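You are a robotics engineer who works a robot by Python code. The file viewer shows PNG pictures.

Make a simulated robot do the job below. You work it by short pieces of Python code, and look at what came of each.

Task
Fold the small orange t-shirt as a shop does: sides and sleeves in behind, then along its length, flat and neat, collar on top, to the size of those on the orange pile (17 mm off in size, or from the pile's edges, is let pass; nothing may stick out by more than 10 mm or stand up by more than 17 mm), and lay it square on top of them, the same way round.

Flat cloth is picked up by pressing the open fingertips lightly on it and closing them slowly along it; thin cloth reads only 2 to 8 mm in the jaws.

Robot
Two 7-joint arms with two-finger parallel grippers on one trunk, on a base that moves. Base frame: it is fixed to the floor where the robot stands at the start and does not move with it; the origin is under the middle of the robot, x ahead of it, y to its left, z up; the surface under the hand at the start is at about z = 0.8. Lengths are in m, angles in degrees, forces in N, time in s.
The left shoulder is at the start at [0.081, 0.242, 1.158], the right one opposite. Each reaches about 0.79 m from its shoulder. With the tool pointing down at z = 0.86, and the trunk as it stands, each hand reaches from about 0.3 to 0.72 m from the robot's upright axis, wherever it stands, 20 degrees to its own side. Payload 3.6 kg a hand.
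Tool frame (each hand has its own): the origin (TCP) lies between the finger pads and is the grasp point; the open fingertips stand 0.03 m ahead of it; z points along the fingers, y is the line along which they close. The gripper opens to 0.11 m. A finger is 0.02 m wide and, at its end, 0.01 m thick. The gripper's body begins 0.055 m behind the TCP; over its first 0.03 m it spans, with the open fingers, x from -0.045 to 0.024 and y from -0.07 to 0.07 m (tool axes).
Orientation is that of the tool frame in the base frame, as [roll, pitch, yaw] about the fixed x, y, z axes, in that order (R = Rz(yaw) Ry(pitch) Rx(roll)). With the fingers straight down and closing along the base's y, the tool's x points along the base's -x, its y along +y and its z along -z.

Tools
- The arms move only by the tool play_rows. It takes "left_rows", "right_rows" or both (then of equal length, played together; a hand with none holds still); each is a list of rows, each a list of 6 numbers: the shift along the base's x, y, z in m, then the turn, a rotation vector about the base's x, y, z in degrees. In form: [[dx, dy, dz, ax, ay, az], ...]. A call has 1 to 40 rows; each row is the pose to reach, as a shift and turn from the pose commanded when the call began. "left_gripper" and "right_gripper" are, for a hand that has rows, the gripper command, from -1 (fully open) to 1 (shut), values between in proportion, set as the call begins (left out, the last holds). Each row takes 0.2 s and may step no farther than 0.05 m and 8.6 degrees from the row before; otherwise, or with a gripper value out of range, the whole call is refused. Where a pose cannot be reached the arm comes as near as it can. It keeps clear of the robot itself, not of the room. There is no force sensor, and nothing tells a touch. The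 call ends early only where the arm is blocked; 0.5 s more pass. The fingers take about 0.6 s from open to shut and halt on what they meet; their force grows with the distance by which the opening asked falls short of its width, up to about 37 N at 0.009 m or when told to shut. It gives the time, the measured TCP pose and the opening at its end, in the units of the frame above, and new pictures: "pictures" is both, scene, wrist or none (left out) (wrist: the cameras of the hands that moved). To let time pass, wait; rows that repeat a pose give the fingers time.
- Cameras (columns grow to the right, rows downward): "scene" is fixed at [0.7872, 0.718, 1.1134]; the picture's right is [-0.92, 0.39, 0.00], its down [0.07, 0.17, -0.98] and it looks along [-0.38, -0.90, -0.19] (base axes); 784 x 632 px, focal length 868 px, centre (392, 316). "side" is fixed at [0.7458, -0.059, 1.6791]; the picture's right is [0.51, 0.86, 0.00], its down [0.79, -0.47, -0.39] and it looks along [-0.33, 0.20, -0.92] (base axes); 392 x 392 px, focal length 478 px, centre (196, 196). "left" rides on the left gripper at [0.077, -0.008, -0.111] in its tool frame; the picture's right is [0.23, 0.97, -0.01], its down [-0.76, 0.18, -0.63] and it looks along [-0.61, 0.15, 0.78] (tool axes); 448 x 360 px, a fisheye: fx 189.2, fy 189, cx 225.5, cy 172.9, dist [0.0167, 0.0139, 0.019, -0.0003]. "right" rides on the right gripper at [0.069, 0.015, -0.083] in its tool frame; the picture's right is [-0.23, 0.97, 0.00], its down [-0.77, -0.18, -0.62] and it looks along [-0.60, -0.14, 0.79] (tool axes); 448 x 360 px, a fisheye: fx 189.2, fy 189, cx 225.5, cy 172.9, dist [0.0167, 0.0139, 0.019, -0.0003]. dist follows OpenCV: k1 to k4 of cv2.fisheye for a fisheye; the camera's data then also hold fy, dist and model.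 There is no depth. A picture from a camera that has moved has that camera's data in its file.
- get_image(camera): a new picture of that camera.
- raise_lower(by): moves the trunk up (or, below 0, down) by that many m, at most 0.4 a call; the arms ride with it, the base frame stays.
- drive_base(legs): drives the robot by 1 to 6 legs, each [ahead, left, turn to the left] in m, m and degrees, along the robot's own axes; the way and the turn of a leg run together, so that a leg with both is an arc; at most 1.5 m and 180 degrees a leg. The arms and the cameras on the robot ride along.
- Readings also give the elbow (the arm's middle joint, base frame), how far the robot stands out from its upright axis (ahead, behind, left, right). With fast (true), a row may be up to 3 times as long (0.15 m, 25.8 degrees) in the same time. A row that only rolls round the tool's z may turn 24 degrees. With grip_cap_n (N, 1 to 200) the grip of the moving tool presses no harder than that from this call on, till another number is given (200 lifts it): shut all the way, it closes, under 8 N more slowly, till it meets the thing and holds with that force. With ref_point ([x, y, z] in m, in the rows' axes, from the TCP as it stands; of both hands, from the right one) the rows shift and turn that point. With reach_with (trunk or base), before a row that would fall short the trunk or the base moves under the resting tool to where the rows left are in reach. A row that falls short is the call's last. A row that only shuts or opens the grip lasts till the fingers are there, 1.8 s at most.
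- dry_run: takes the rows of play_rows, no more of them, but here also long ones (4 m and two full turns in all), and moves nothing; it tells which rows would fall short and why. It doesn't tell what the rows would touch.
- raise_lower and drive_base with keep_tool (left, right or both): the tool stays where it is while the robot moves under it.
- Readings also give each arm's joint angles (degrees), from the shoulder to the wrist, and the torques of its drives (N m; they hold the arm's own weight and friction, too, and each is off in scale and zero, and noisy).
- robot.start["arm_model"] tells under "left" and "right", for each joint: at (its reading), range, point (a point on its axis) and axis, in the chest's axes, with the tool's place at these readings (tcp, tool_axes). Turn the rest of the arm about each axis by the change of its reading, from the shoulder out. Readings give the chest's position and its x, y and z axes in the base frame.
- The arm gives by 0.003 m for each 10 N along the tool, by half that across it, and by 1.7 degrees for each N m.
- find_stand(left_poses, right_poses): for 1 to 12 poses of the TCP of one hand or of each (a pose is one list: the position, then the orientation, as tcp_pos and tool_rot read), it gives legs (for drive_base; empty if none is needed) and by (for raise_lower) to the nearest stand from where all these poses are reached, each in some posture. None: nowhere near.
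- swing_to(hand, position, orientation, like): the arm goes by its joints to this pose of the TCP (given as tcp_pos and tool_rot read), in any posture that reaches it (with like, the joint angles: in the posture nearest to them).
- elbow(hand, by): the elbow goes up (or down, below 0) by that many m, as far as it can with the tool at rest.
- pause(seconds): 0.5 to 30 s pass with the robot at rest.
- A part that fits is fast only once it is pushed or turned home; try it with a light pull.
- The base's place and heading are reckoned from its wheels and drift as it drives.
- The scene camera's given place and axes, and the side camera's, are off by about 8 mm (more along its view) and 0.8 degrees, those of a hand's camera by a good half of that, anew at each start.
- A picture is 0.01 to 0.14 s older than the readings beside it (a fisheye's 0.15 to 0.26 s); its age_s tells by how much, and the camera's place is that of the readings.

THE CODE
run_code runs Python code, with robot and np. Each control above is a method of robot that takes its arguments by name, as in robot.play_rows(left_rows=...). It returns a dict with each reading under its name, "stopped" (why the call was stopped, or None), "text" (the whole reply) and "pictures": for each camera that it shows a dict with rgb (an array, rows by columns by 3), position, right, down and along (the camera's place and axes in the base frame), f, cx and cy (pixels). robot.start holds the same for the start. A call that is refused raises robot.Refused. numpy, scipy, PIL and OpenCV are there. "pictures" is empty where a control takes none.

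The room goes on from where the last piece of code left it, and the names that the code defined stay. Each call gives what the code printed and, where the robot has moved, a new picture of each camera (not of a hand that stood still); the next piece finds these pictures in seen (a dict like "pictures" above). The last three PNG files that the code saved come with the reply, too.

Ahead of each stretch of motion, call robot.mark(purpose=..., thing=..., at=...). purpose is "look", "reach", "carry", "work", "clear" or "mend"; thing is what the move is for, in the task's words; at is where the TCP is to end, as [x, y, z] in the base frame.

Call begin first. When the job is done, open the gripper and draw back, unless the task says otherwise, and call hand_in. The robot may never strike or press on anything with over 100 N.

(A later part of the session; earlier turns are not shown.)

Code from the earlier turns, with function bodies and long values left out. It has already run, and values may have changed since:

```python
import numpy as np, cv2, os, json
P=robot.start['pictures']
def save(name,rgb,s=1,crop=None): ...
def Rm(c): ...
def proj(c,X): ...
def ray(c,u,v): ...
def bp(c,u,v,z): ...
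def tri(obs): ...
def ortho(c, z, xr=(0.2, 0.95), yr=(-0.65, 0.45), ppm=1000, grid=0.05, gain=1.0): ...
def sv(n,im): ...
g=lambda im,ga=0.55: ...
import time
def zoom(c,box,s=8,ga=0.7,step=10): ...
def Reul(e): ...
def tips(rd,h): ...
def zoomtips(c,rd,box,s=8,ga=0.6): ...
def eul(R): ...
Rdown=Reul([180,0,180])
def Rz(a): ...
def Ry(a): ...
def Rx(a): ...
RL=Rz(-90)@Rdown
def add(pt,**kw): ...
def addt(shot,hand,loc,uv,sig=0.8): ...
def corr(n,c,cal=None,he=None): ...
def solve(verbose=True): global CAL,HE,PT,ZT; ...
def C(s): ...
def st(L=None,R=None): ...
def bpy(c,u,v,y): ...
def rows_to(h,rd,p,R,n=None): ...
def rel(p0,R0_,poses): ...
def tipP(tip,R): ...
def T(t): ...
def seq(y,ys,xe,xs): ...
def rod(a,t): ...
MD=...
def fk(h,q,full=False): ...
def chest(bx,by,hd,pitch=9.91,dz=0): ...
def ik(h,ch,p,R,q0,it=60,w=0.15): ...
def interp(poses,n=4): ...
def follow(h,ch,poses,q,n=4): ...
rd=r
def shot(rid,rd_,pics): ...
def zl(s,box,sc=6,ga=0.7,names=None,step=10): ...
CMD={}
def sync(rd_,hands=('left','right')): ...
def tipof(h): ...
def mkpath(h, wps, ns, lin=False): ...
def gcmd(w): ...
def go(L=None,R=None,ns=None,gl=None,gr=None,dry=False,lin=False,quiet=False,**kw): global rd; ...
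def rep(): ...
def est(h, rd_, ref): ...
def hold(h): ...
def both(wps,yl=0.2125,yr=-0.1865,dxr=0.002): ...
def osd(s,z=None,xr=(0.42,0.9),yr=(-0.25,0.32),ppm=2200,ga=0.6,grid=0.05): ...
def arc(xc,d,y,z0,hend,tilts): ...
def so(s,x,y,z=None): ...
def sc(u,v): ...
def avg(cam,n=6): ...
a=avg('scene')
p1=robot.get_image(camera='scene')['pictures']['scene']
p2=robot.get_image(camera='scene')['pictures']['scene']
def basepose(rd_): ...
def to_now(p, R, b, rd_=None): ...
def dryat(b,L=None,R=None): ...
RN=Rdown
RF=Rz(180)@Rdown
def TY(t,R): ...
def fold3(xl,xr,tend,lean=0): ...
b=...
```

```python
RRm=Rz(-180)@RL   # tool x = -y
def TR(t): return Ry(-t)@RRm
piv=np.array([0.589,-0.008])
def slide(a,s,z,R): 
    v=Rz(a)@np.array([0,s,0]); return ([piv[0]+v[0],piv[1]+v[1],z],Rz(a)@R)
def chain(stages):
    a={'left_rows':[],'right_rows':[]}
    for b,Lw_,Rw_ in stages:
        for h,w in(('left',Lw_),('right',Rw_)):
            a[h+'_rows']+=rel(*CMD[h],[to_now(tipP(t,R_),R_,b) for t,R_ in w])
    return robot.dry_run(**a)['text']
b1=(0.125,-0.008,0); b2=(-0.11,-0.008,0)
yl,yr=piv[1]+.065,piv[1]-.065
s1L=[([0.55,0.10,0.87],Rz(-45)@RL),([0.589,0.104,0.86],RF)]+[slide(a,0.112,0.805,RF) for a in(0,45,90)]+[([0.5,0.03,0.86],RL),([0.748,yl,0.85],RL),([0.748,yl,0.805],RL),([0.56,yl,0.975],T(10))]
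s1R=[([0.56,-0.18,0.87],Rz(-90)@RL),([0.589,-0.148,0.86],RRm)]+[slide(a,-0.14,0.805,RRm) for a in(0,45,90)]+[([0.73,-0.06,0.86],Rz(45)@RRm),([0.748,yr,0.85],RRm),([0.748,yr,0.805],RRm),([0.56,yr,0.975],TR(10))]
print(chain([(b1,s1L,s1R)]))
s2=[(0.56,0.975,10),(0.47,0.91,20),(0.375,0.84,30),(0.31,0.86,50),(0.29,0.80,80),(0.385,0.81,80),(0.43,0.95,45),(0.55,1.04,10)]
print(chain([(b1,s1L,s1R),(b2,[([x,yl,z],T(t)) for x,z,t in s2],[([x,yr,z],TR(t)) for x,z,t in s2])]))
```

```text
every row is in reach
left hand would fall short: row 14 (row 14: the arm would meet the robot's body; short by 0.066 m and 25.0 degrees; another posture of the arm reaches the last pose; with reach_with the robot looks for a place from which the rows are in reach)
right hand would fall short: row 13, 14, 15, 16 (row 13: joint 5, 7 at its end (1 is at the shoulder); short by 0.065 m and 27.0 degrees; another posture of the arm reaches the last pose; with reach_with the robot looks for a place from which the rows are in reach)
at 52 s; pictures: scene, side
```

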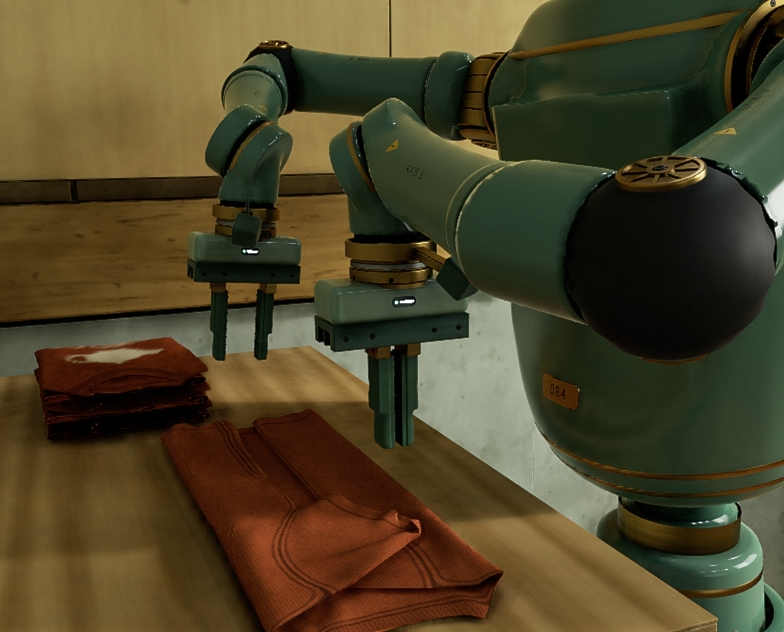

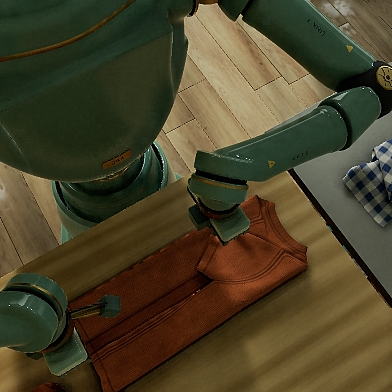

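```python
def sub2(k1,k2,p,q):
    # rod(k1,t1)@rod(k2,t2)@p = q
    c=k1@k2; al=(c*(k2@p)-k1@q)/(c*c-1); be=(c*(k1@q)-k2@p)/(c*c-1); n=np.cross(k1,k2)
    g2=(p@p-al*al-be*be-2*al*be*c)/(n@n)
    if g2<0: return []
    return [(sub1(k1,z,q),sub1(k2,p,z)) for z in(al*k1+be*k2+s*np.sqrt(g2)*n for s in(1,-1))]
def sub1(k,p,q):
    p=p-k*(k@p); q=q-k*(k@q); return np.arctan2(k@np.cross(p,q),p@q)
def three(k1,k2,k3,R):
    out=[]
    for t1,t2 in sub2(k1,k2,k3,R@k3):
        M=(rod(k1,t1)@rod(k2,t2)).T@R; v=np.cross(k3,k2); out.append(np.array([t1,t2,sub1(k3,v,M@v)]))
    return out
wrap=lambda a:(a+180)%360-180
J4={}
for h in MD:
    A,Pn,at,tcp,TA,rg=MD[h]; js=np.linspace(15,144,260)
    J4[h]=(js,np.array([np.linalg.norm(Pn[3]+rod(A[3],np.radians(j-at[3]))@(Pn[5]-Pn[3])-Pn[1]) for j in js]))
def aik(h,ch,p,R,psi):
    A,Pn,at,tcp,TA,rg=MD[h]; c,Rc=ch; pt=Rc.T@(np.array(p)-c); Rt=Rc.T@R; Rtot=Rt@TA.T
    w=pt-Rtot@(tcp-Pn[5]); v=w-Pn[1]; d=np.linalg.norm(v); js,ds=J4[h]
    if d>ds.max() or d<ds.min(): return []
    j4=np.interp(-d,-ds,js); R4=rod(A[3],np.radians(j4-at[3])); v0=Pn[3]+R4@(Pn[5]-Pn[3])-Pn[1]; e0=Pn[3]-Pn[1]
    def fr(a,b): a=a/np.linalg.norm(a); b=b-a*(a@b); b/=np.linalg.norm(b); return np.array([a,b,np.cross(a,b)]).T
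    sg=1 if h=='left' else -1
    R3=rod(v/d,np.radians(psi)*sg)@fr(v,Rc.T@np.array([0,0,-1.]))@fr(v0,e0).T
    out=[]
    for s in three(A[0],A[1],A[2],R3):
        for t in three(A[4],A[5],A[6],(R3@R4).T@Rtot):
            q=np.r_[wrap(np.degrees(s)+at[:3]),j4,wrap(np.degrees(t)+at[4:])]
            m=np.minimum(q-rg[:,0],rg[:,1]-q)
            if m[:4].min()>0: out.append((q,m.min(),c+Rc@(Pn[1]+R3@e0)))
    return out
def table(h,b,tip,R,psis=range(10,160,20)):
    print(h,np.round(tip,3),'base',b)
    for ps in psis:
        o=aik(h,chest(*b),tipP(tip,R),R,ps); o=sorted(o,key=lambda z:z[0][5])
        if o: print('  ',ps,o[0][0][:4].round(0),' | '.join(str(z[0][4:].round(0)) for z in o),o[0][2].round(2))
table('right',(0.1645,0.016,0),tipof('right'),CMD['right'][1])
b2=(-0.17,-0.008,0)
for t,x,z in((30,0.375,0.84),(80,0.385,0.81)):
    table('right',b2,[x,yr,z],TR(t)); table('left',b2,[x,yl,z],T(t))
```

```text
right [ 0.59  -0.19   0.885] base (0.1645, 0.016, 0)
   50 [ 48.  37. -38. 125.] [ 133. -166. -135.] | [ 161.  166. -107.] [ 0.43 -0.4   0.97]
   70 [ 66.  48. -61. 125.] [ 114. -128. -157.] | [-158.  128.  -68.] [ 0.44 -0.44  1.04]
   90 [ 92.  53. -92. 125.] [ 108. -102. -165.] | [-135.  102.  -49.] [ 0.46 -0.46  1.13]
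   110 [ 117.   48. -122.  125.] [ 106.  -79. -171.] | [ 106.  -79. -171.] | [-118.   79.  -36.] | [-118.   79.  -36.] [ 0.47 -0.44  1.21]
   130 [ 134.   36. -144.  125.] [ 107.  -57. -178.] | [ 107.  -57. -178.] | [-103.   57.  -28.] | [-103.   57.  -28.] [ 0.48 -0.39  1.29]
right [ 0.375 -0.073  0.84 ] base (-0.17, -0.008, 0)
   10 [ 34.  -3. -31. 105.] [  38. -126.  -16.] | [130. 126.  75.] [ 0.06 -0.22  0.88]
   30 [ 43.   9. -44. 105.] [  53. -125.   -0.] | [145. 125.  92.] [ 0.1  -0.28  0.91]
   50 [ 55.  18. -60. 105.] [  62. -118.   12.] | [163. 118. 112.] [ 0.14 -0.32  0.95]
   70 [ 71.  24. -79. 105.] [  69. -107.   20.] | [-179.  107.  132.] [ 0.18 -0.35  1.02]
   90 [ 87.  24. -99. 105.] [ 72. -93.  27.] | [-163.   93.  151.] [ 0.2  -0.35  1.09]
   110 [ 103.   19. -117.  105.] [ 74. -77.  32.] | [-149.   77.  169.] [ 0.22 -0.33  1.16]
   130 [ 116.   10. -134.  105.] [ 75. -61.  37.] | [-138.   61. -175.] [ 0.22 -0.28  1.22]
left [0.375 0.057 0.84 ] base (-0.17, -0.008, 0)
   10 [ 34.  -3. -31. 105.] [  38. -126.  -16.] | [130. 126.  75.] [0.06 0.2  0.88]
   30 [ 43.   9. -44. 105.] [  53. -125.    0.] | [145. 125.  92.] [0.1  0.26 0.91]
   50 [ 55.  18. -60. 105.] [  62. -118.   12.] | [163. 118. 112.] [0.14 0.31 0.95]
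   70 [ 71.  24. -79. 105.] [  69. -107.   20.] | [-179.  107.  132.] [0.18 0.33 1.02]
   90 [ 87.  24. -99. 105.] [ 72. -93.  27.] | [-163.   93.  151.] [0.2  0.33 1.09]
   110 [ 103.   19. -117.  105.] [ 74. -77.  32.] | [-149.   77.  169.] [0.22 0.31 1.16]
   130 [ 116.   10. -134.  105.] [ 75. -61.  37.] | [-138.   61. -175.] [0.22 0.27 1.22]
right [ 0.385 -0.073  0.81 ] base (-0.17, -0.008, 0)
   10 [ 13.   7. -42.  98.] [-49. -53.  -5.] | [104.  53. 147.] [-0.05 -0.27  0.85]
   30 [ 24.  16. -58.  98.] [-37. -69.  10.] | [105.  69. 152.] [ 0.01 -0.31  0.86]
   50 [ 39.  22. -76.  98.] [-24. -84.  26.] | [108.  84. 157.] [ 0.06 -0.34  0.9 ]
   70 [ 54.  23. -96.  98.] [ -8. -98.  43.] | [112.  98. 164.] [ 0.12 -0.34  0.94]
   90 [  69.   19. -115.   98.] [   9. -110.   62.] | [118. 110. 171.] [ 0.17 -0.32  0.99]
   110 [  82.   11. -132.   98.] [  26. -117.   81.] | [ 127.  117. -178.] [ 0.2  -0.29  1.04]
   130 [  91.   -0. -147.   98.] [  42. -120.   98.] | [ 140.  120. -164.] [ 0.22 -0.23  1.09]
left [0.385 0.057 0.81 ] base (-0.17, -0.008, 0)
   10 [ 13.   7. -42.  98.] [-49. -53.  -5.] | [104.  53. 147.] [-0.05  0.25  0.85]
   30 [ 24.  16. -58.  98.] [-37. -69.  10.] | [105.  69. 152.] [0.01 0.3  0.86]
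   50 [ 39.  22. -76.  98.] [-24. -84.  26.] | [108.  84. 158.] [0.06 0.32 0.9 ]
   70 [ 54.  23. -96.  98.] [ -8. -98.  44.] | [112.  98. 164.] [0.12 0.33 0.94]
   90 [  69.   19. -115.   98.] [   9. -110.   62.] | [118. 110. 171.] [0.17 0.31 0.99]
   110 [  82.   11. -132.   98.] [  26. -117.   81.] | [ 127.  117. -178.] [0.2  0.27 1.04]
   130 [  91.   -0. -147.   98.] [  42. -120.   98.] | [ 140.  120. -164.] [0.22 0.22 1.09]
at 52 s; pictures: none, as the robot has not moved
```

```python
def tab2(h,b,tip,R,psis=range(10,160,20)):
    s=h[0]+str(np.round(tip,2))+': '
    for ps in psis:
        o=[z for z in aik(h,chest(*b),tipP(tip,R),R,ps) if z[0][5]<0]
        if o and o[0][1]>0: s+='\n     %d %s m%d ey%.2f'%(ps,o[0][0].round(0).astype(int).tolist(),o[0][1],o[0][2][1])
    print(s)
b3=(0.17,-0.08,-5)
for y,z,t in((-0.1,1.12,0),(-0.41,1.11,40),(-0.35,1.0,55),(-0.28,0.885,68),(-0.21,0.89,68)):
    print('---',y,z,t)
    tab2('left',b3,[0.635,y,z],TY(-t,RN),range(10,160,30)); tab2('right',b3,[0.765,y,z],TY(-t,RF),range(10,160,30))
```

```text
--- -0.1 1.12 0
l[ 0.64 -0.1   1.12]: 
     100 [124, 14, -88, 86, 155, -123, 123] m8 ey0.17
     130 [143, 10, -115, 86, 164, -97, 98] m0 ey0.16
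r[ 0.76 -0.1   1.12]: 
--- -0.41 1.11 40
l[ 0.64 -0.41  1.11]: 
     70 [103, -22, -66, 50, 111, -84, 100] m1 ey-0.01
     100 [116, -19, -89, 50, 134, -68, 91] m3 ey-0.00
r[ 0.76 -0.41  1.11]: 
     100 [117, 17, -98, 59, 142, -162, -81] m2 ey-0.42
     130 [130, 12, -128, 59, 142, -128, -106] m19 ey-0.39
--- -0.35 1.0 55
l[ 0.64 -0.35  1.  ]: 
     10 [53, -20, -34, 84, 75, -99, 91] m2 ey0.01
     40 [67, -6, -54, 84, 85, -78, 95] m16 ey0.07
     70 [84, 2, -76, 84, 95, -54, 95] m24 ey0.11
     100 [103, 3, -100, 84, 111, -30, 87] m25 ey0.11
r[ 0.76 -0.35  1.  ]: 
     130 [114, -1, -128, 56, 135, -136, -87] m19 ey-0.33
--- -0.28 0.885 68
l[ 0.64 -0.28  0.88]: 
     10 [34, -5, -32, 89, 83, -77, 61] m18 ey0.10
     40 [48, 10, -55, 89, 90, -53, 63] m32 ey0.17
     70 [68, 17, -82, 89, 101, -27, 59] m40 ey0.20
     130 [106, 4, -136, 89, -88, -27, -73] m11 ey0.13
r[ 0.76 -0.28  0.88]: 
--- -0.21 0.89 68
l[ 0.64 -0.21  0.89]: 
     10 [30, 1, -25, 99, 90, -87, 63] m24 ey0.14
     40 [43, 19, -48, 99, 96, -60, 62] m41 ey0.22
     70 [64, 29, -77, 99, 106, -32, 54] m45 ey0.26
     130 [108, 15, -138, 99, -94, -28, -72] m9 ey0.19
r[ 0.76 -0.21  0.89]:
at 52 s; pictures: none, as the robot has not moved
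```

```python
def Rg(h,tilt,al):
    # final-stage orientation: lean toward -y by tilt, and within the pack's plane toward +x by al
    return Rx(-tilt)@Ry(-al)@(RN if h=='left' else RF)
def best(h,b,tip,R,psis=range(20,151,10)):
    m=(-99,None,None)
    for ps in psis:
        for q,mm,el in aik(h,chest(*b),tipP(tip,R),R,ps):
            mm=min(mm,q[3]-22)
            if q[5]<-15 and mm>m[0] and el[1]>-0.52: m=(mm,ps,q)
    return m
path=[(-0.43,1.04,20),(-0.37,1.0,35),(-0.285,0.885,52),(-0.24,0.915,52)]
t0=time.time(); res=[]
for by in(-0.16,-0.12,-0.08,-0.04):
  for th in(-20,-10,0,10):
    b=(0.18,by,th); row=[]
    for h,x,als in(('left',0.638,(0,20,35)),('right',0.768,(0,12,25))):
        row.append([int(min(best(h,b,[x,y,z],Rg(h,t,al))[0] for y,z,t in path)) for al in als])
    print(b,row)
print(time.time()-t0)
```

```text
(0.18, -0.16, -20) [[19, 7, 2], [-99, -99, -99]]
(0.18, -0.16, -10) [[12, 12, 9], [-99, -99, 0]]
(0.18, -0.16, 0) [[-99, -99, -99], [-99, 3, -99]]
(0.18, -0.16, 10) [[-99, -99, -99], [3, -99, -99]]
(0.18, -0.12, -20) [[19, 11, 7], [-99, -99, -99]]
(0.18, -0.12, -10) [[2, 4, 1], [-99, -99, 9]]
(0.18, -0.12, 0) [[-99, -99, -99], [7, 8, -99]]
(0.18, -0.12, 10) [[-99, -99, -99], [11, 9, 4]]
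(0.18, -0.08, -20) [[10, 10, 7], [-99, -99, 0]]
(0.18, -0.08, -10) [[-99, -99, -99], [-99, 7, 17]]
(0.18, -0.08, 0) [[-99, -99, -99], [15, 22, 6]]
(0.18, -0.08, 10) [[-99, -99, -99], [21, 18, 14]]
(0.18, -0.04, -20) [[-99, 0, -99], [-99, -99, 8]]
(0.18, -0.04, -10) [[-99, -99, -99], [-99, 15, 23]]
(0.18, -0.04, 0) [[-99, -99, -99], [22, 24, 23]]
(0.18, -0.04, 10) [[-99, -99, -99], [22, 22, 21]]
3.583561897277832
at 52 s; pictures: none, as the robot has not moved
```

```python
poses=[(-0.43,1.03,15),(-0.42,1.03,30),(-0.41,1.03,45),(-0.35,0.99,40),(-0.285,0.885,40),(-0.285,0.885,52),(-0.285,0.885,65)]
print(poses)
for b in[(0.19,-0.15,-12),(0.19,-0.12,-12),(0.19,-0.12,-6),(0.19,-0.09,-12),(0.19,-0.09,-6),(0.19,-0.04,0)]:
    print(b)
    for h,x,als in(('left',0.638,(0,20)),('right',0.768,(0,15,25))):
        for al in als: print('   ',h[0],al,[(int(m[0]),m[1]) for m in(best(h,b,[x,y,z],Rg(h,t,al),range(10,156,5)) for y,z,t in poses)])
```

```text
[(-0.43, 1.03, 15), (-0.42, 1.03, 30), (-0.41, 1.03, 45), (-0.35, 0.99, 40), (-0.285, 0.885, 40), (-0.285, 0.885, 52), (-0.285, 0.885, 65)]
(0.19, -0.15, -12)
    l 0 [(9, 100), (23, 95), (34, 90), (41, 80), (34, 30), (33, 25), (34, 20)]
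    l 20 [(9, 100), (21, 95), (28, 75), (29, 50), (22, 10), (21, 10), (23, 10)]
    r 0 [(31, 95), (27, 105), (18, 115), (11, 95), (-99, None), (-99, None), (-99, None)]
    r 15 [(19, 130), (38, 100), (29, 110), (22, 100), (9, 80), (0, 80), (-99, None)]
    r 25 [(9, 140), (25, 125), (34, 110), (28, 100), (16, 80), (9, 75), (2, 70)]
(0.19, -0.12, -12)
    l 0 [(1, 100), (17, 95), (28, 90), (36, 90), (39, 45), (37, 35), (38, 30)]
    l 20 [(3, 100), (15, 95), (25, 90), (30, 65), (27, 25), (25, 15), (26, 10)]
    r 0 [(32, 95), (30, 110), (22, 115), (17, 100), (-99, None), (-99, None), (-99, None)]
    r 15 [(22, 125), (41, 105), (33, 110), (27, 100), (15, 80), (8, 80), (-99, None)]
    r 25 [(11, 45), (28, 120), (38, 110), (32, 100), (21, 80), (15, 75), (9, 75)]
(0.19, -0.12, -6)
    l 0 [(-99, None), (7, 95), (19, 95), (28, 90), (39, 80), (43, 70), (44, 55)]
    l 20 [(-99, None), (7, 95), (17, 95), (26, 90), (33, 50), (31, 30), (32, 25)]
    r 0 [(30, 95), (29, 110), (27, 120), (27, 115), (15, 85), (4, 80), (-99, None)]
    r 15 [(12, 130), (36, 110), (33, 115), (35, 110), (25, 90), (18, 95), (10, 100)]
    r 25 [(0, 140), (19, 125), (36, 110), (37, 110), (29, 90), (22, 100), (15, 105)]
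(0.19, -0.09, -12)
    l 0 [(-99, None), (10, 95), (22, 95), (31, 90), (42, 80), (41, 50), (41, 45)]
    l 20 [(-99, None), (9, 95), (20, 90), (28, 80), (32, 45), (30, 25), (30, 20)]
    r 0 [(33, 95), (33, 110), (27, 115), (21, 105), (7, 85), (-99, None), (-99, None)]
    r 15 [(35, 110), (43, 100), (36, 110), (31, 105), (20, 80), (14, 80), (6, 75)]
    r 25 [(20, 50), (36, 110), (38, 105), (37, 100), (26, 80), (20, 85), (14, 85)]
(0.19, -0.09, -6)
    l 0 [(-99, None), (0, 95), (13, 95), (22, 90), (34, 80), (39, 80), (43, 80)]
    l 20 [(-99, None), (1, 100), (12, 95), (21, 90), (32, 75), (36, 55), (36, 40)]
    r 0 [(31, 95), (32, 110), (28, 120), (30, 115), (21, 90), (13, 90), (-99, None)]
    r 15 [(20, 120), (40, 100), (32, 110), (37, 110), (30, 95), (22, 100), (14, 110)]
    r 25 [(7, 45), (22, 120), (35, 110), (38, 105), (34, 95), (27, 105), (20, 110)]
(0.19, -0.04, 0)
    l 0 [(-99, None), (-99, None), (-99, None), (3, 90), (16, 80), (21, 75), (25, 75)]
    l 20 [(-99, None), (-99, None), (-99, None), (3, 90), (16, 75), (22, 70), (26, 65)]
    r 0 [(32, 95), (34, 105), (27, 115), (29, 115), (33, 110), (27, 115), (17, 125)]
    r 15 [(28, 105), (40, 100), (30, 110), (33, 105), (37, 105), (29, 110), (21, 120)]
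    r 25 [(23, 55), (30, 105), (34, 105), (37, 105), (38, 100), (29, 110), (24, 20)]
at 52 s; pictures: none, as the robot has not moved
```

```python
b1=(0.125,-0.008,0.2)
tab2('right',b1,[0.589,-0.148,0.89],RRm)
for a_ in(0,45,90): tab2('right',b1,*slide(a_,-0.14,0.802,RRm),psis=(60,80))
q1=[z for z in aik('right',chest(*b1),tipP([0.589,-0.148,0.89],RRm),RRm,80) if z[0][5]<0][0][0]
q0=np.array(rd['right_joint angles']); c,Rc=chest(*b1)
for s in np.linspace(0,1,9):
    X,Tt,pts,axs=fk('right',q0+(q1-q0)*s,True); print(round(s,2),(c+Rc@(X+Tt[:,2]*.03)).round(3),(Rc@Tt[:,2]).round(2),(c+Rc@(X+Tt@[0.069,0.015,-0.083])).round(3))
sv('z1.png',np.hstack([zoom(P['scene'],(480,150,640,320),5,0.7),zoom(P['right'],(0,100,130,313),4,0.7)[:850]]))
```

```text
r[ 0.59 -0.15  0.89]: 
     70 [75, 34, -69, 109, 119, -129, 25] m34 ey-0.40
     90 [95, 37, -92, 109, 117, -104, 15] m34 ey-0.41
     110 [113, 33, -115, 109, 119, -82, 6] m31 ey-0.40
     130 [128, 24, -135, 109, 124, -62, -4] m12 ey-0.36
r[ 0.59 -0.15  0.8 ]: 
     60 [58, 31, -61, 104, 101, -127, 16] m37 ey-0.39
     80 [76, 35, -84, 104, 102, -105, 12] m40 ey-0.40
r[ 0.69 -0.11  0.8 ]: 
     60 [69, 16, -64, 73, 96, -117, -47] m38 ey-0.31
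     80 [81, 19, -84, 73, 104, -101, -50] m41 ey-0.32
r[ 0.73 -0.01  0.8 ]: 
     60 [78, -8, -68, 35, 90, -104, -106] m14 ey-0.18
     80 [84, -7, -86, 35, 106, -97, -107] m15 ey-0.18
0.0 [ 0.552 -0.215  0.886] [ 0.09 -0.   -1.  ] [ 0.556 -0.145  1.   ]
0.12 [ 0.518 -0.102  0.912] [-0.1   0.46 -0.88] [ 0.555 -0.095  1.04 ]
0.25 [ 0.526 -0.012  0.983] [-0.1   0.82 -0.56] [ 0.584 -0.071  1.087]
0.38 [0.585 0.029 1.056] [ 0.14  0.96 -0.24] [ 0.632 -0.081  1.113]
0.5 [0.669 0.017 1.082] [ 0.49  0.86 -0.12] [ 0.675 -0.115  1.101]
0.62 [ 0.728 -0.029  1.045] [ 0.73  0.62 -0.29] [ 0.685 -0.154  1.06 ]
0.75 [ 0.728 -0.08   0.973] [ 0.7   0.35 -0.63] [ 0.658 -0.185  1.017]
0.88 [ 0.67  -0.12   0.911] [ 0.4   0.15 -0.91] [ 0.612 -0.204  0.997]
1.0 [ 0.589 -0.148  0.89 ] [ 0. -0. -1.] [ 0.574 -0.217  1.003]
at 52 s; pictures: z1.png
```

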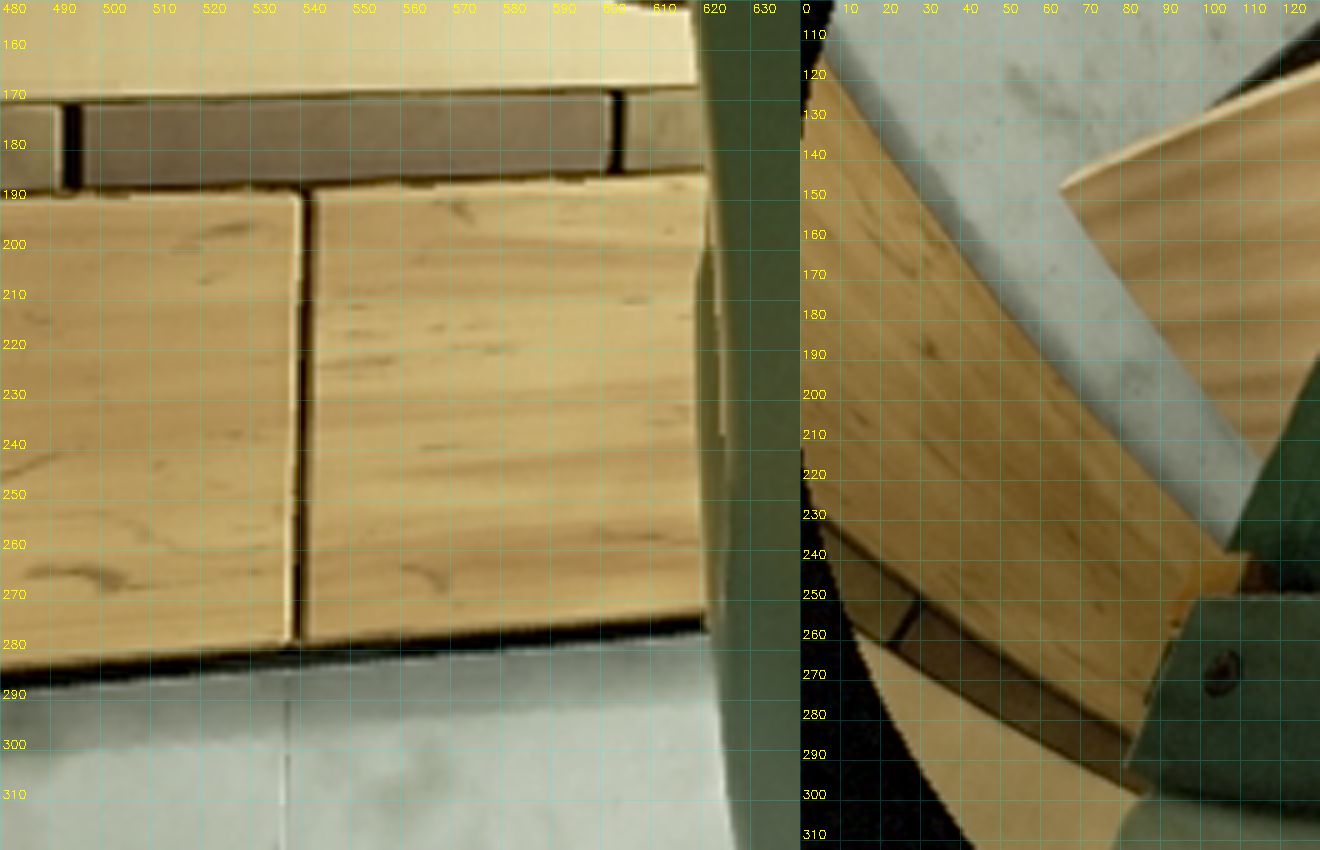

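```python
for u,v in((73,201),(233,196),(372,191),(494,188)):
    print(tri([(C('scene0'),u,v),(C('right0'),30.5,250.5)]))
for u,v in((73,201),(233,196),(372,191),(494,188),(539,280)): print(bpy(C('scene0'),u,v,-0.6).round(3))
```

```text
(array([ 0.69339365, -1.03718763,  0.97459393]), [array([ 9.7, 19.7]), array([-2.6,  9.6])])
(array([ 0.50245015, -0.59099692,  1.03686535]), [array([0.3, 0.4]), array([-0. ,  0.3])])
(array([ 0.39104002, -0.32055524,  1.07490669]), [array([ -4.3, -17. ]), array([ 10.6, -21.5])])
(array([ 0.31950346, -0.14317022,  1.09904465]), [array([ -6.9, -33.3]), array([ 127.4, -173.7])])
[ 0.728 -0.6    1.037]
[ 0.501 -0.6    1.037]
[ 0.276 -0.6    1.038]
[ 0.054 -0.6    1.036]
[-0.039 -0.6    0.872]
at 52 s; pictures: none, as the robot has not moved
```

```python
robot.mark(purpose='reach',thing='small orange t-shirt',at=[0.589,0.104,0.837])
rd=robot.drive_base(legs=[[-0.04,-0.016,0]]); print(rd['robot x, y, heading'],rd['stopped']); sync(rd)
go([([0.589,0.185,0.875],RF)],None,[12],gl=0.11)
b=basepose(rd)
q1=[z for z in aik('right',chest(*b),tipP([0.589,-0.148,0.88],RRm),RRm,75) if z[0][5]<0][0][0]
robot.mark(purpose='reach',thing='small orange t-shirt',at=[0.589,-0.148,0.832])
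rd=robot.swing_to(hand='right',position=[0.589,-0.148,0.91],orientation=eul(RRm),like=[float(x) for x in q1])
print(rd['stopped']); CMD['right']=(np.array([0.589,-0.148,0.91]),RRm); rep()
```

```text
[0.1218, 0.0015, 0.2] None
t 56.0 chest [0.1865, -0.0002, 1.1599] []
left tip [0.5884 0.1853 0.8753] dev mm [-0.7  0.3  0.3] rot [-0.  -0.2 -0. ] w 0.11 q [  63.   37.  -55.  110.  120. -140.  -66.] tq [8.6, 1.34, 9.21, 2.3, -0.23, -0.27, 0.17] el [0.43 0.41 1.01]
right tip [ 0.5496 -0.2065  0.8859] dev mm [-0.5 -0.1  0.4] rot [ 0.  -0.1  0. ] w 0.0337 q [ 114.   49. -117.  125. -121.   84.  -38.] tq [10.42, -1.33, 7.6, -0.97, 0.01, -0.08, -0.06] el [ 0.43 -0.46  1.2 ]
None
t 60.8 chest [0.1865, -0.0002, 1.1604] []
left tip [0.5885 0.1851 0.8751] dev mm [-0.4  0.2  0.1] rot [-0.1  0.1  0. ] w 0.11 q [  63.   37.  -55.  110.  120. -140.  -66.] tq [9.21, 1.37, 9.05, 2.35, -0.19, -0.18, 0.09] el [0.43 0.41 1.01]
right tip [ 0.5899 -0.148   0.8799] dev mm [ 0.8 -0.2 -0.1] rot [ 0.3 -0.1 -0. ] w 0.0337 q [  80.   37.  -76.  109.  116. -119.   19.] tq [13.08, 0.86, 7.86, -0.37, 0.03, 0.03, -0.14] el [ 0.46 -0.41  1.07]
at 61 s; pictures: scene, right, left, side
```

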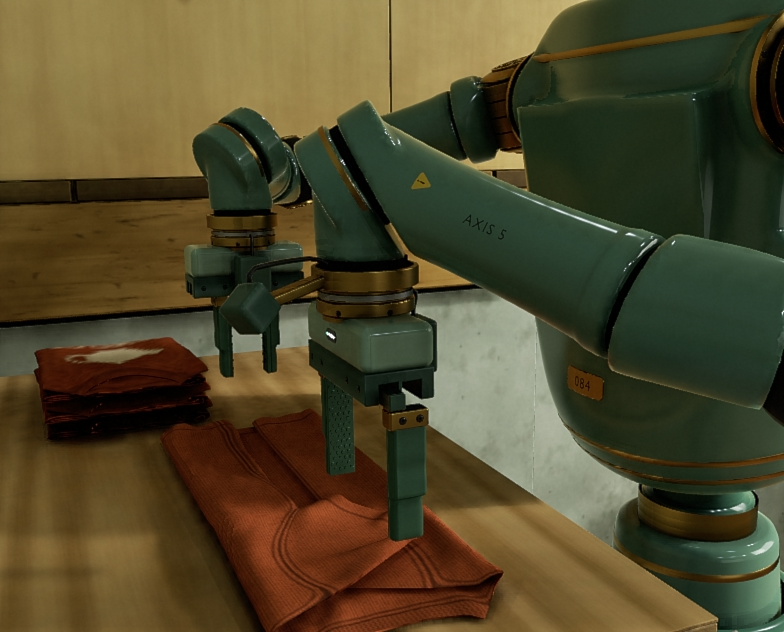

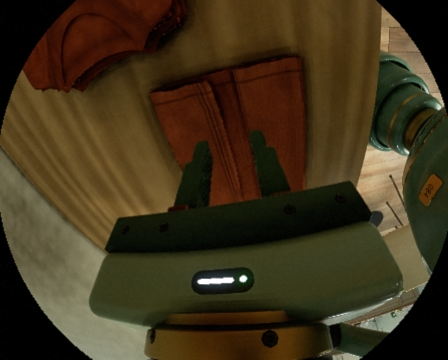

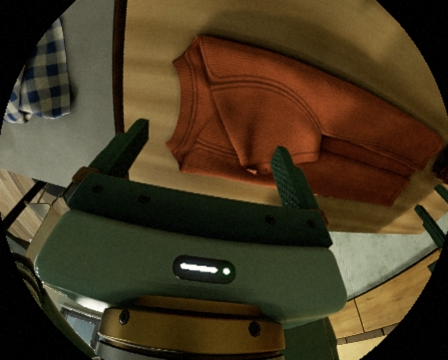

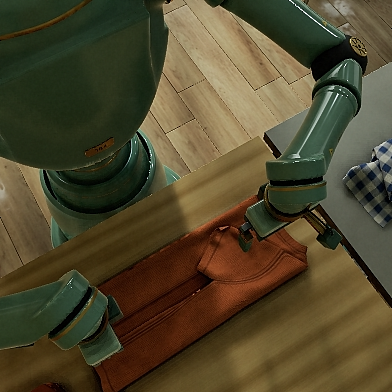

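```python
shot('10',rd,seen)
sv('z1.png',np.hstack([zl('scene10',(205,340,295,400),6,0.6,[]),zl('scene10',(315,440,375,500),6,0.6,[]),zl('scene10',(375,500,435,560),6,0.6,[])]))
sv('z2.png',np.hstack([osd('left10',z=ZT+.013,yr=(0.02,0.3),xr=(0.44,0.82),grid=0.02),osd('right10',z=ZT+.013,yr=(-0.34,-0.05),xr=(0.44,0.82),grid=0.02)]))
```

```text
at 61 s; pictures: z1.png, z2.png
```

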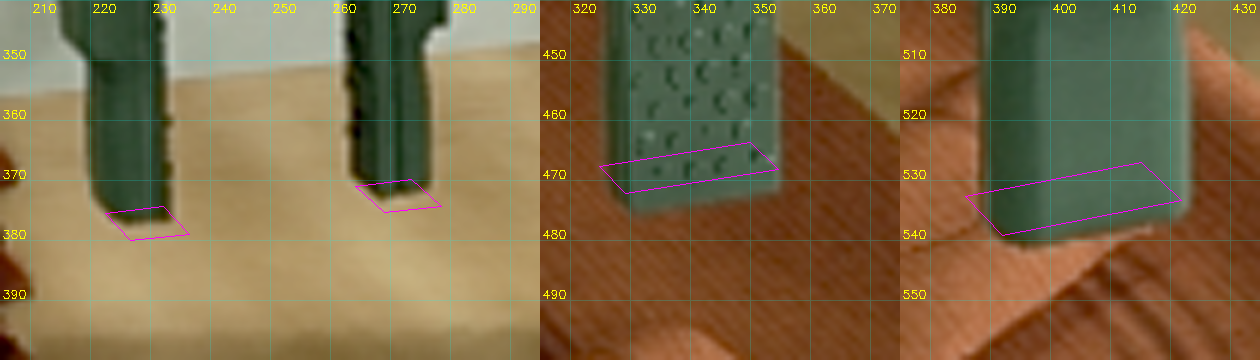

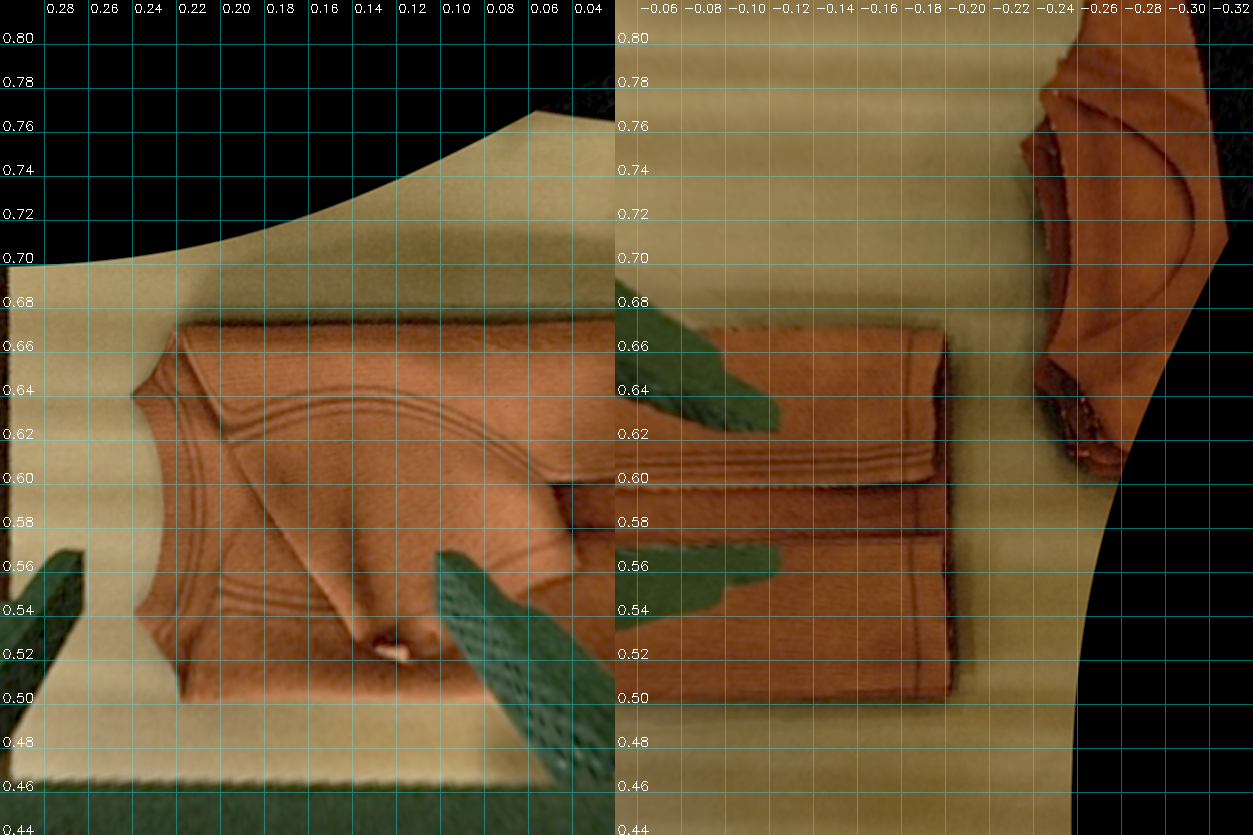

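```python
ZL,ZR=0.8072,0.8015
ref=rd
go([([0.589,0.108,0.85],RF),([0.589,0.104,0.825],RF),([0.589,0.104,ZL],RF)],[([0.589,-0.148,0.85],RRm),([0.589,-0.148,0.82],RRm),([0.589,-0.148,ZR],RRm)],[3,2,3],gr=0.11)
robot.mark(purpose='work',thing='small orange t-shirt',at=[0.477,-0.008,0.837])
an=np.linspace(0,20,8)[1:]
go([slide(a_,0.112,ZL,RF) for a_ in an],[slide(a_,-0.14,ZR,RRm) for a_ in an],[1]*len(an))
```

```text
t 62.8 chest [0.1859, -0.0002, 1.1607] []
left tip [0.5884 0.1043 0.8084] dev mm [-0.6  0.2  1.2] rot [ 0.2 -0.   0. ] w 0.11 q [  56.   22.  -58.  101.  103. -136.  -68.] tq [8.1, -0.6, 6.61, 3.03, 0.01, -0.04, 0.14] el [0.43 0.34 0.96]
right tip [ 0.5893 -0.1479  0.8037] dev mm [0.2 0.2 2.2] rot [-0.1 -0.1  0.1] w 0.1099 q [  70.   35.  -76.  104.  102. -112.   12.] tq [10.54, 0.78, 6.01, 0.99, 0.07, 0.25, -0.14] el [ 0.44 -0.4   1.03]
t 64.7 chest [0.1861, -0.0, 1.1606] []
left tip [0.5512 0.0974 0.8084] dev mm [0.5 0.1 1.2] rot [ 0.1 -0.1 -0.3] w 0.11 q [  57.   25.  -63.  109.  104. -134.  -41.] tq [7.7, -0.63, 6.74, 2.92, 0.11, 0.24, 0.17] el [0.43 0.35 0.97]
right tip [ 0.6364 -0.1389  0.8034] dev mm [-0.4  0.7  1.9] rot [ 0.   0.2 -0.1] w 0.1099 q [  71.   29.  -73.   91.  102. -112.  -15.] tq [11.85, 1.35, 7.37, 0.83, -0.18, 0.24, -0.15] el [ 0.46 -0.37  1.03]
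at 65 s; pictures: scene, right, left, side
```

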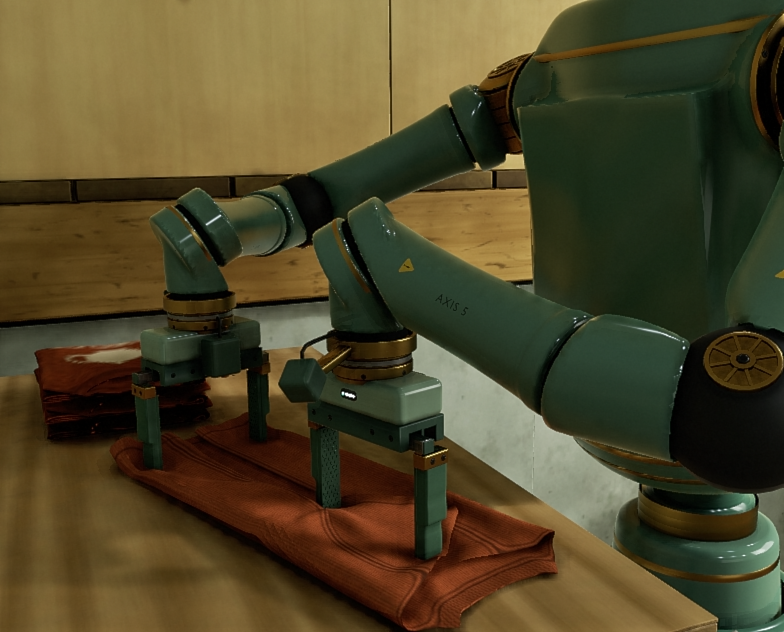

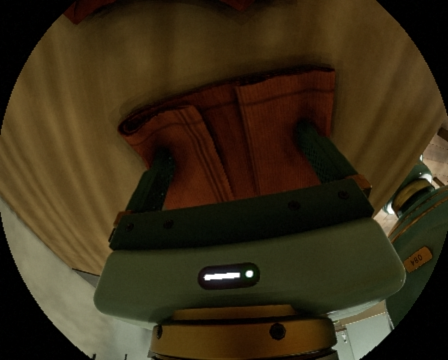

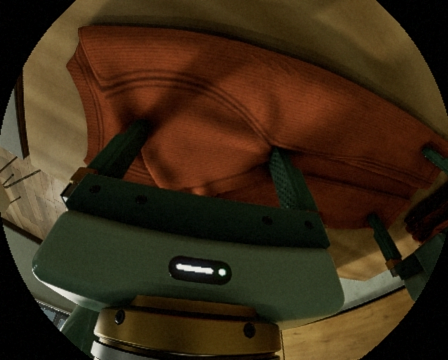

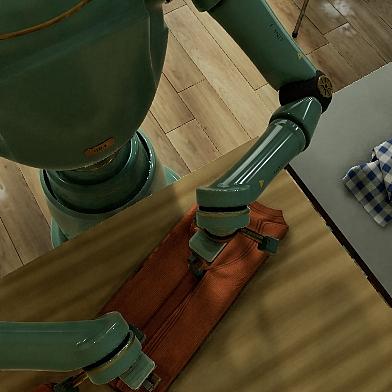

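```python
shot('11',rd,seen)
im=osd('side11',z=ZT+.010,xr=(0.35,0.83),yr=(-0.28,0.27),grid=0)
for x0 in(0.503,0.674):
    pts=[piv+(Rz(20)@np.array([x0-piv[0],y-piv[1],0]))[:2] for y in(-0.197,0.244)]
    cv2.line(im,*[(int((0.27-p[1])*2200),int((0.83-p[0])*2200)) for p in pts],(0,255,255),1)
sv('z1.png',im)
an=np.linspace(20,90,22)[1:]
go([slide(a_,0.112,ZL,RF) for a_ in an],[slide(a_,-0.14,ZR,RRm) for a_ in an],[1]*len(an),dry=True)
```

```text
every row is in reach
at 65 s; pictures: scene, side, z1.png
```

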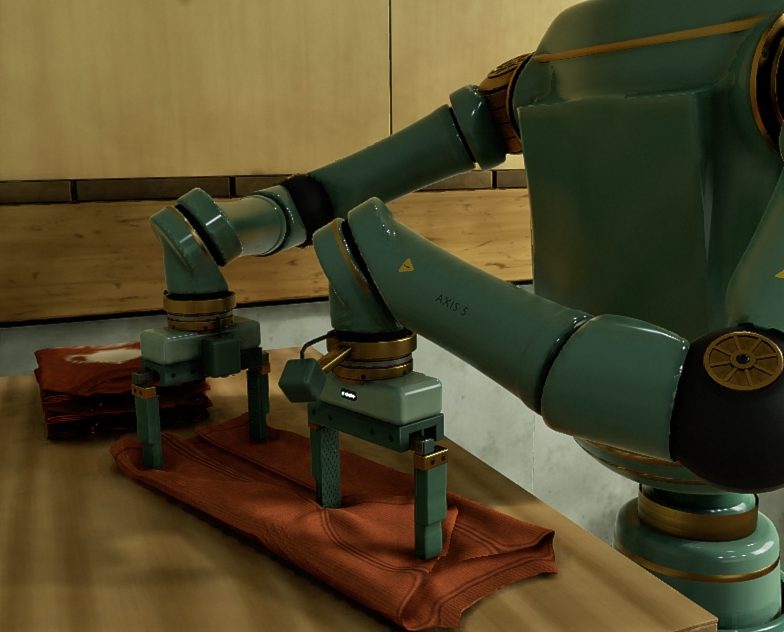

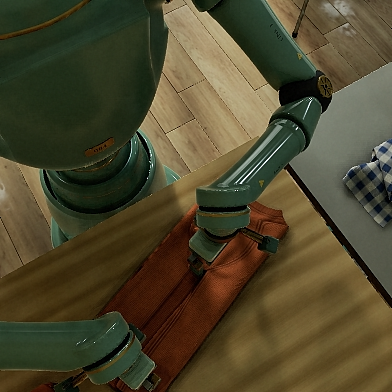

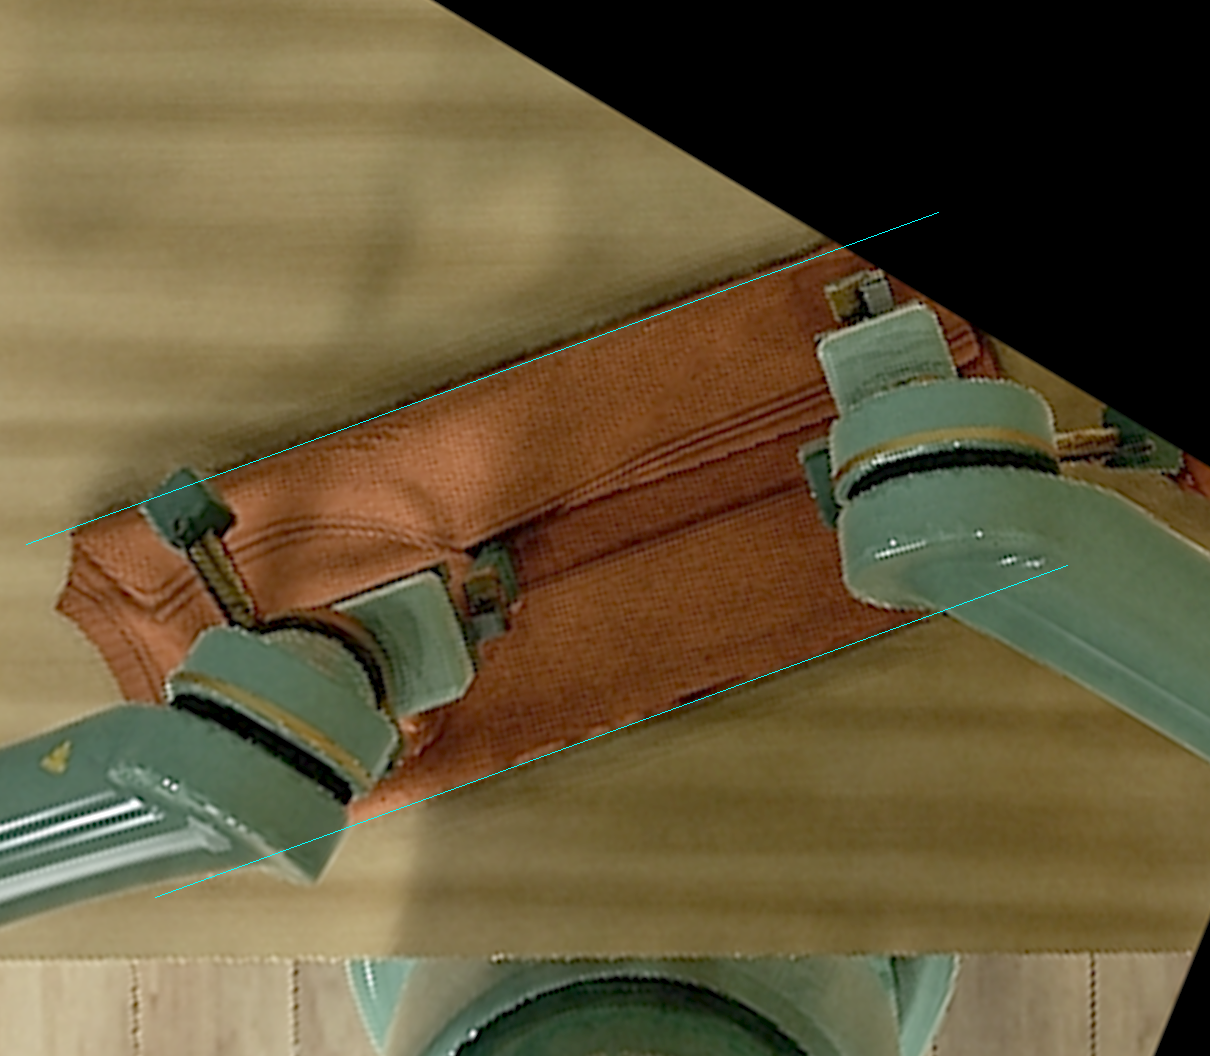

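```python
go([slide(a_,0.112,ZL,RF) for a_ in an],[slide(a_,-0.14,ZR,RRm) for a_ in an],[1]*len(an))
```

```text
t 69.4 chest [0.186, -0.0, 1.161] []
left tip [ 0.4759 -0.0075  0.8083] dev mm [-0.9  0.3  1.1] rot [0.3 0.3 0. ] w 0.11 q [  65.   12.  -81.  110.  104. -128.   48.] tq [7.52, -1.88, 8.24, 3.18, -0.39, -0.01, 0.21] el [0.46 0.28 0.98]
right tip [ 0.7287 -0.0081  0.8024] dev mm [-0.3  0.   0.9] rot [-0.2  0.   0. ] w 0.1099 q [  78.   -7.  -68.   36.   91. -105. -106.] tq [14.8, -2.64, 4.2, 1.79, -0.05, 0.29, -0.13] el [ 0.5  -0.17  1.06]
at 69 s; pictures: scene, right, left, side
```

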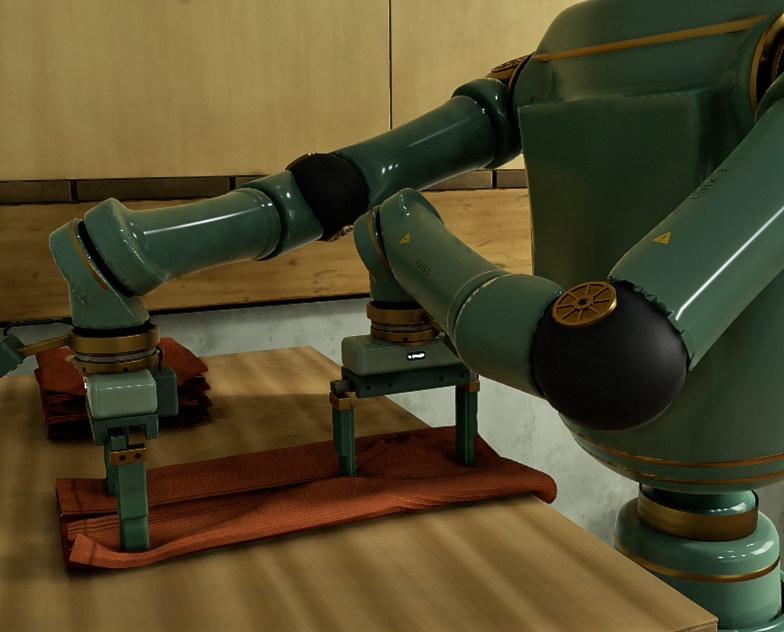

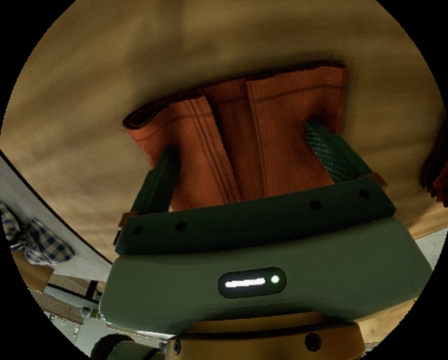

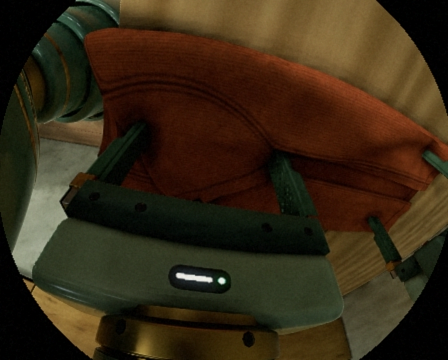

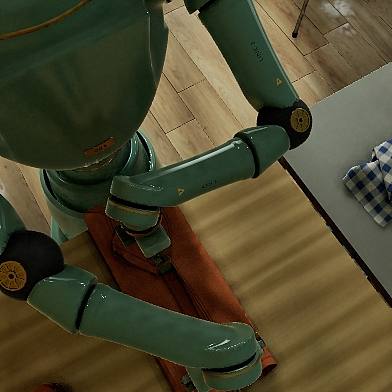

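```python
robot.mark(purpose='reach',thing='small orange t-shirt',at=[0.75,0.057,0.837])
go([([0.478,-0.006,0.85],RL)],[([0.729,-0.009,0.845],RF)],[3],quiet=True)
Lw=[([0.56,0.055,0.875],RL),([0.68,0.07,0.875],RL),([0.742,0.062,0.865],RL)]
Rw=[([0.735,-0.06,0.865],Rz(-42)@RF),([0.74,-0.08,0.868],Rz(-80)@RF),([0.742,-0.078,0.86],RRm)]
go(Lw,Rw,[6,5,3],dry=True)
go(Lw,Rw,[6,5,3],gl=0.034,gr=0.034)
```

```text
every row is in reach
t 73.8 chest [0.1868, -0.0002, 1.1604] []
left tip [0.7418 0.0623 0.8651] dev mm [-0.1  0.2  0.1] rot [0.2 0.1 0. ] w 0.0444 q [  79.    1.  -56.   49.   94. -122.   -9.] tq [12.14, -1.38, 6.67, 3.49, -0.24, -0.1, 0.14] el [0.5  0.22 1.06]
right tip [ 0.7421 -0.0777  0.8599] dev mm [ 0.3  0.3 -0.1] rot [-0.   0.3  0.1] w 0.0445 q [  82.    6.  -68.   52.  103. -115.  -11.] tq [16.49, -0.17, 6.13, 1.66, 0.05, -0.05, -0.09] el [ 0.51 -0.25  1.07]
at 74 s; pictures: scene, right, left, side
```

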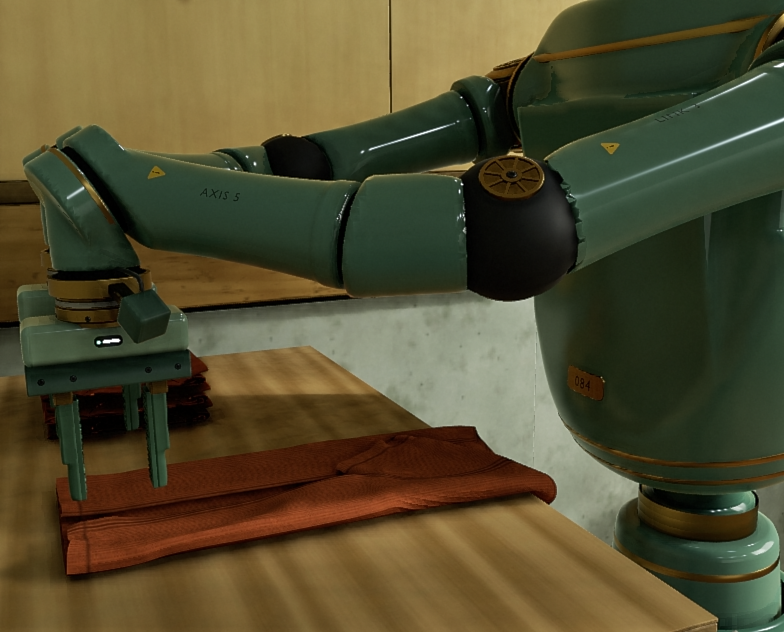

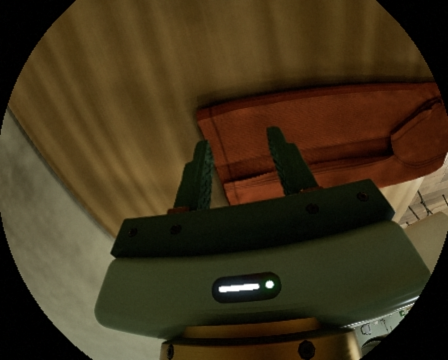

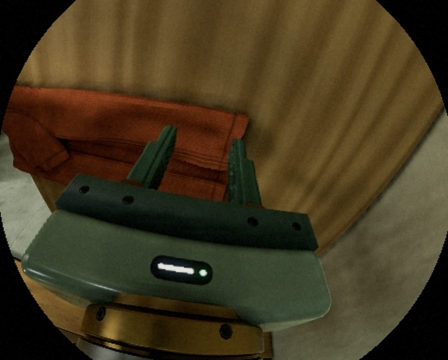

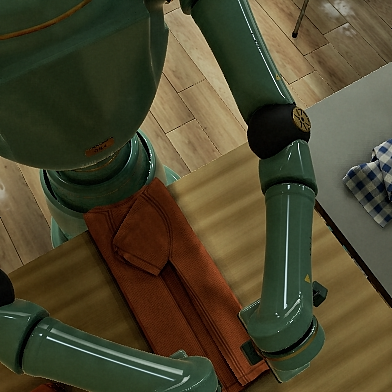

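```python
shot('12',rd,seen)
r=robot.get_image(camera='left'); print({k:v for k,v in r.items() if 'width' in k or k=='time_s'}, list(r.keys()))
sv('z1.png',osd('side12',z=ZT+.012,xr=(0.3,0.82),yr=(-0.16,0.14),grid=0.02))
sv('z2.png',np.hstack([osd('left12',z=ZT+.014,yr=(-0.06,0.14),xr=(0.5,0.82),grid=0.02,ppm=2800),osd('right12',z=ZT+.014,yr=(-0.16,0.04),xr=(0.5,0.82),grid=0.02,ppm=2800)]))
save('z3.png',g(seen['scene']['rgb'],0.5),3,crop=(40,400,580,600))
```

```text
{} ['stopped', 'text', 'taken', 'pictures']
at 74 s; pictures: z1.png, z2.png, z3.png
```

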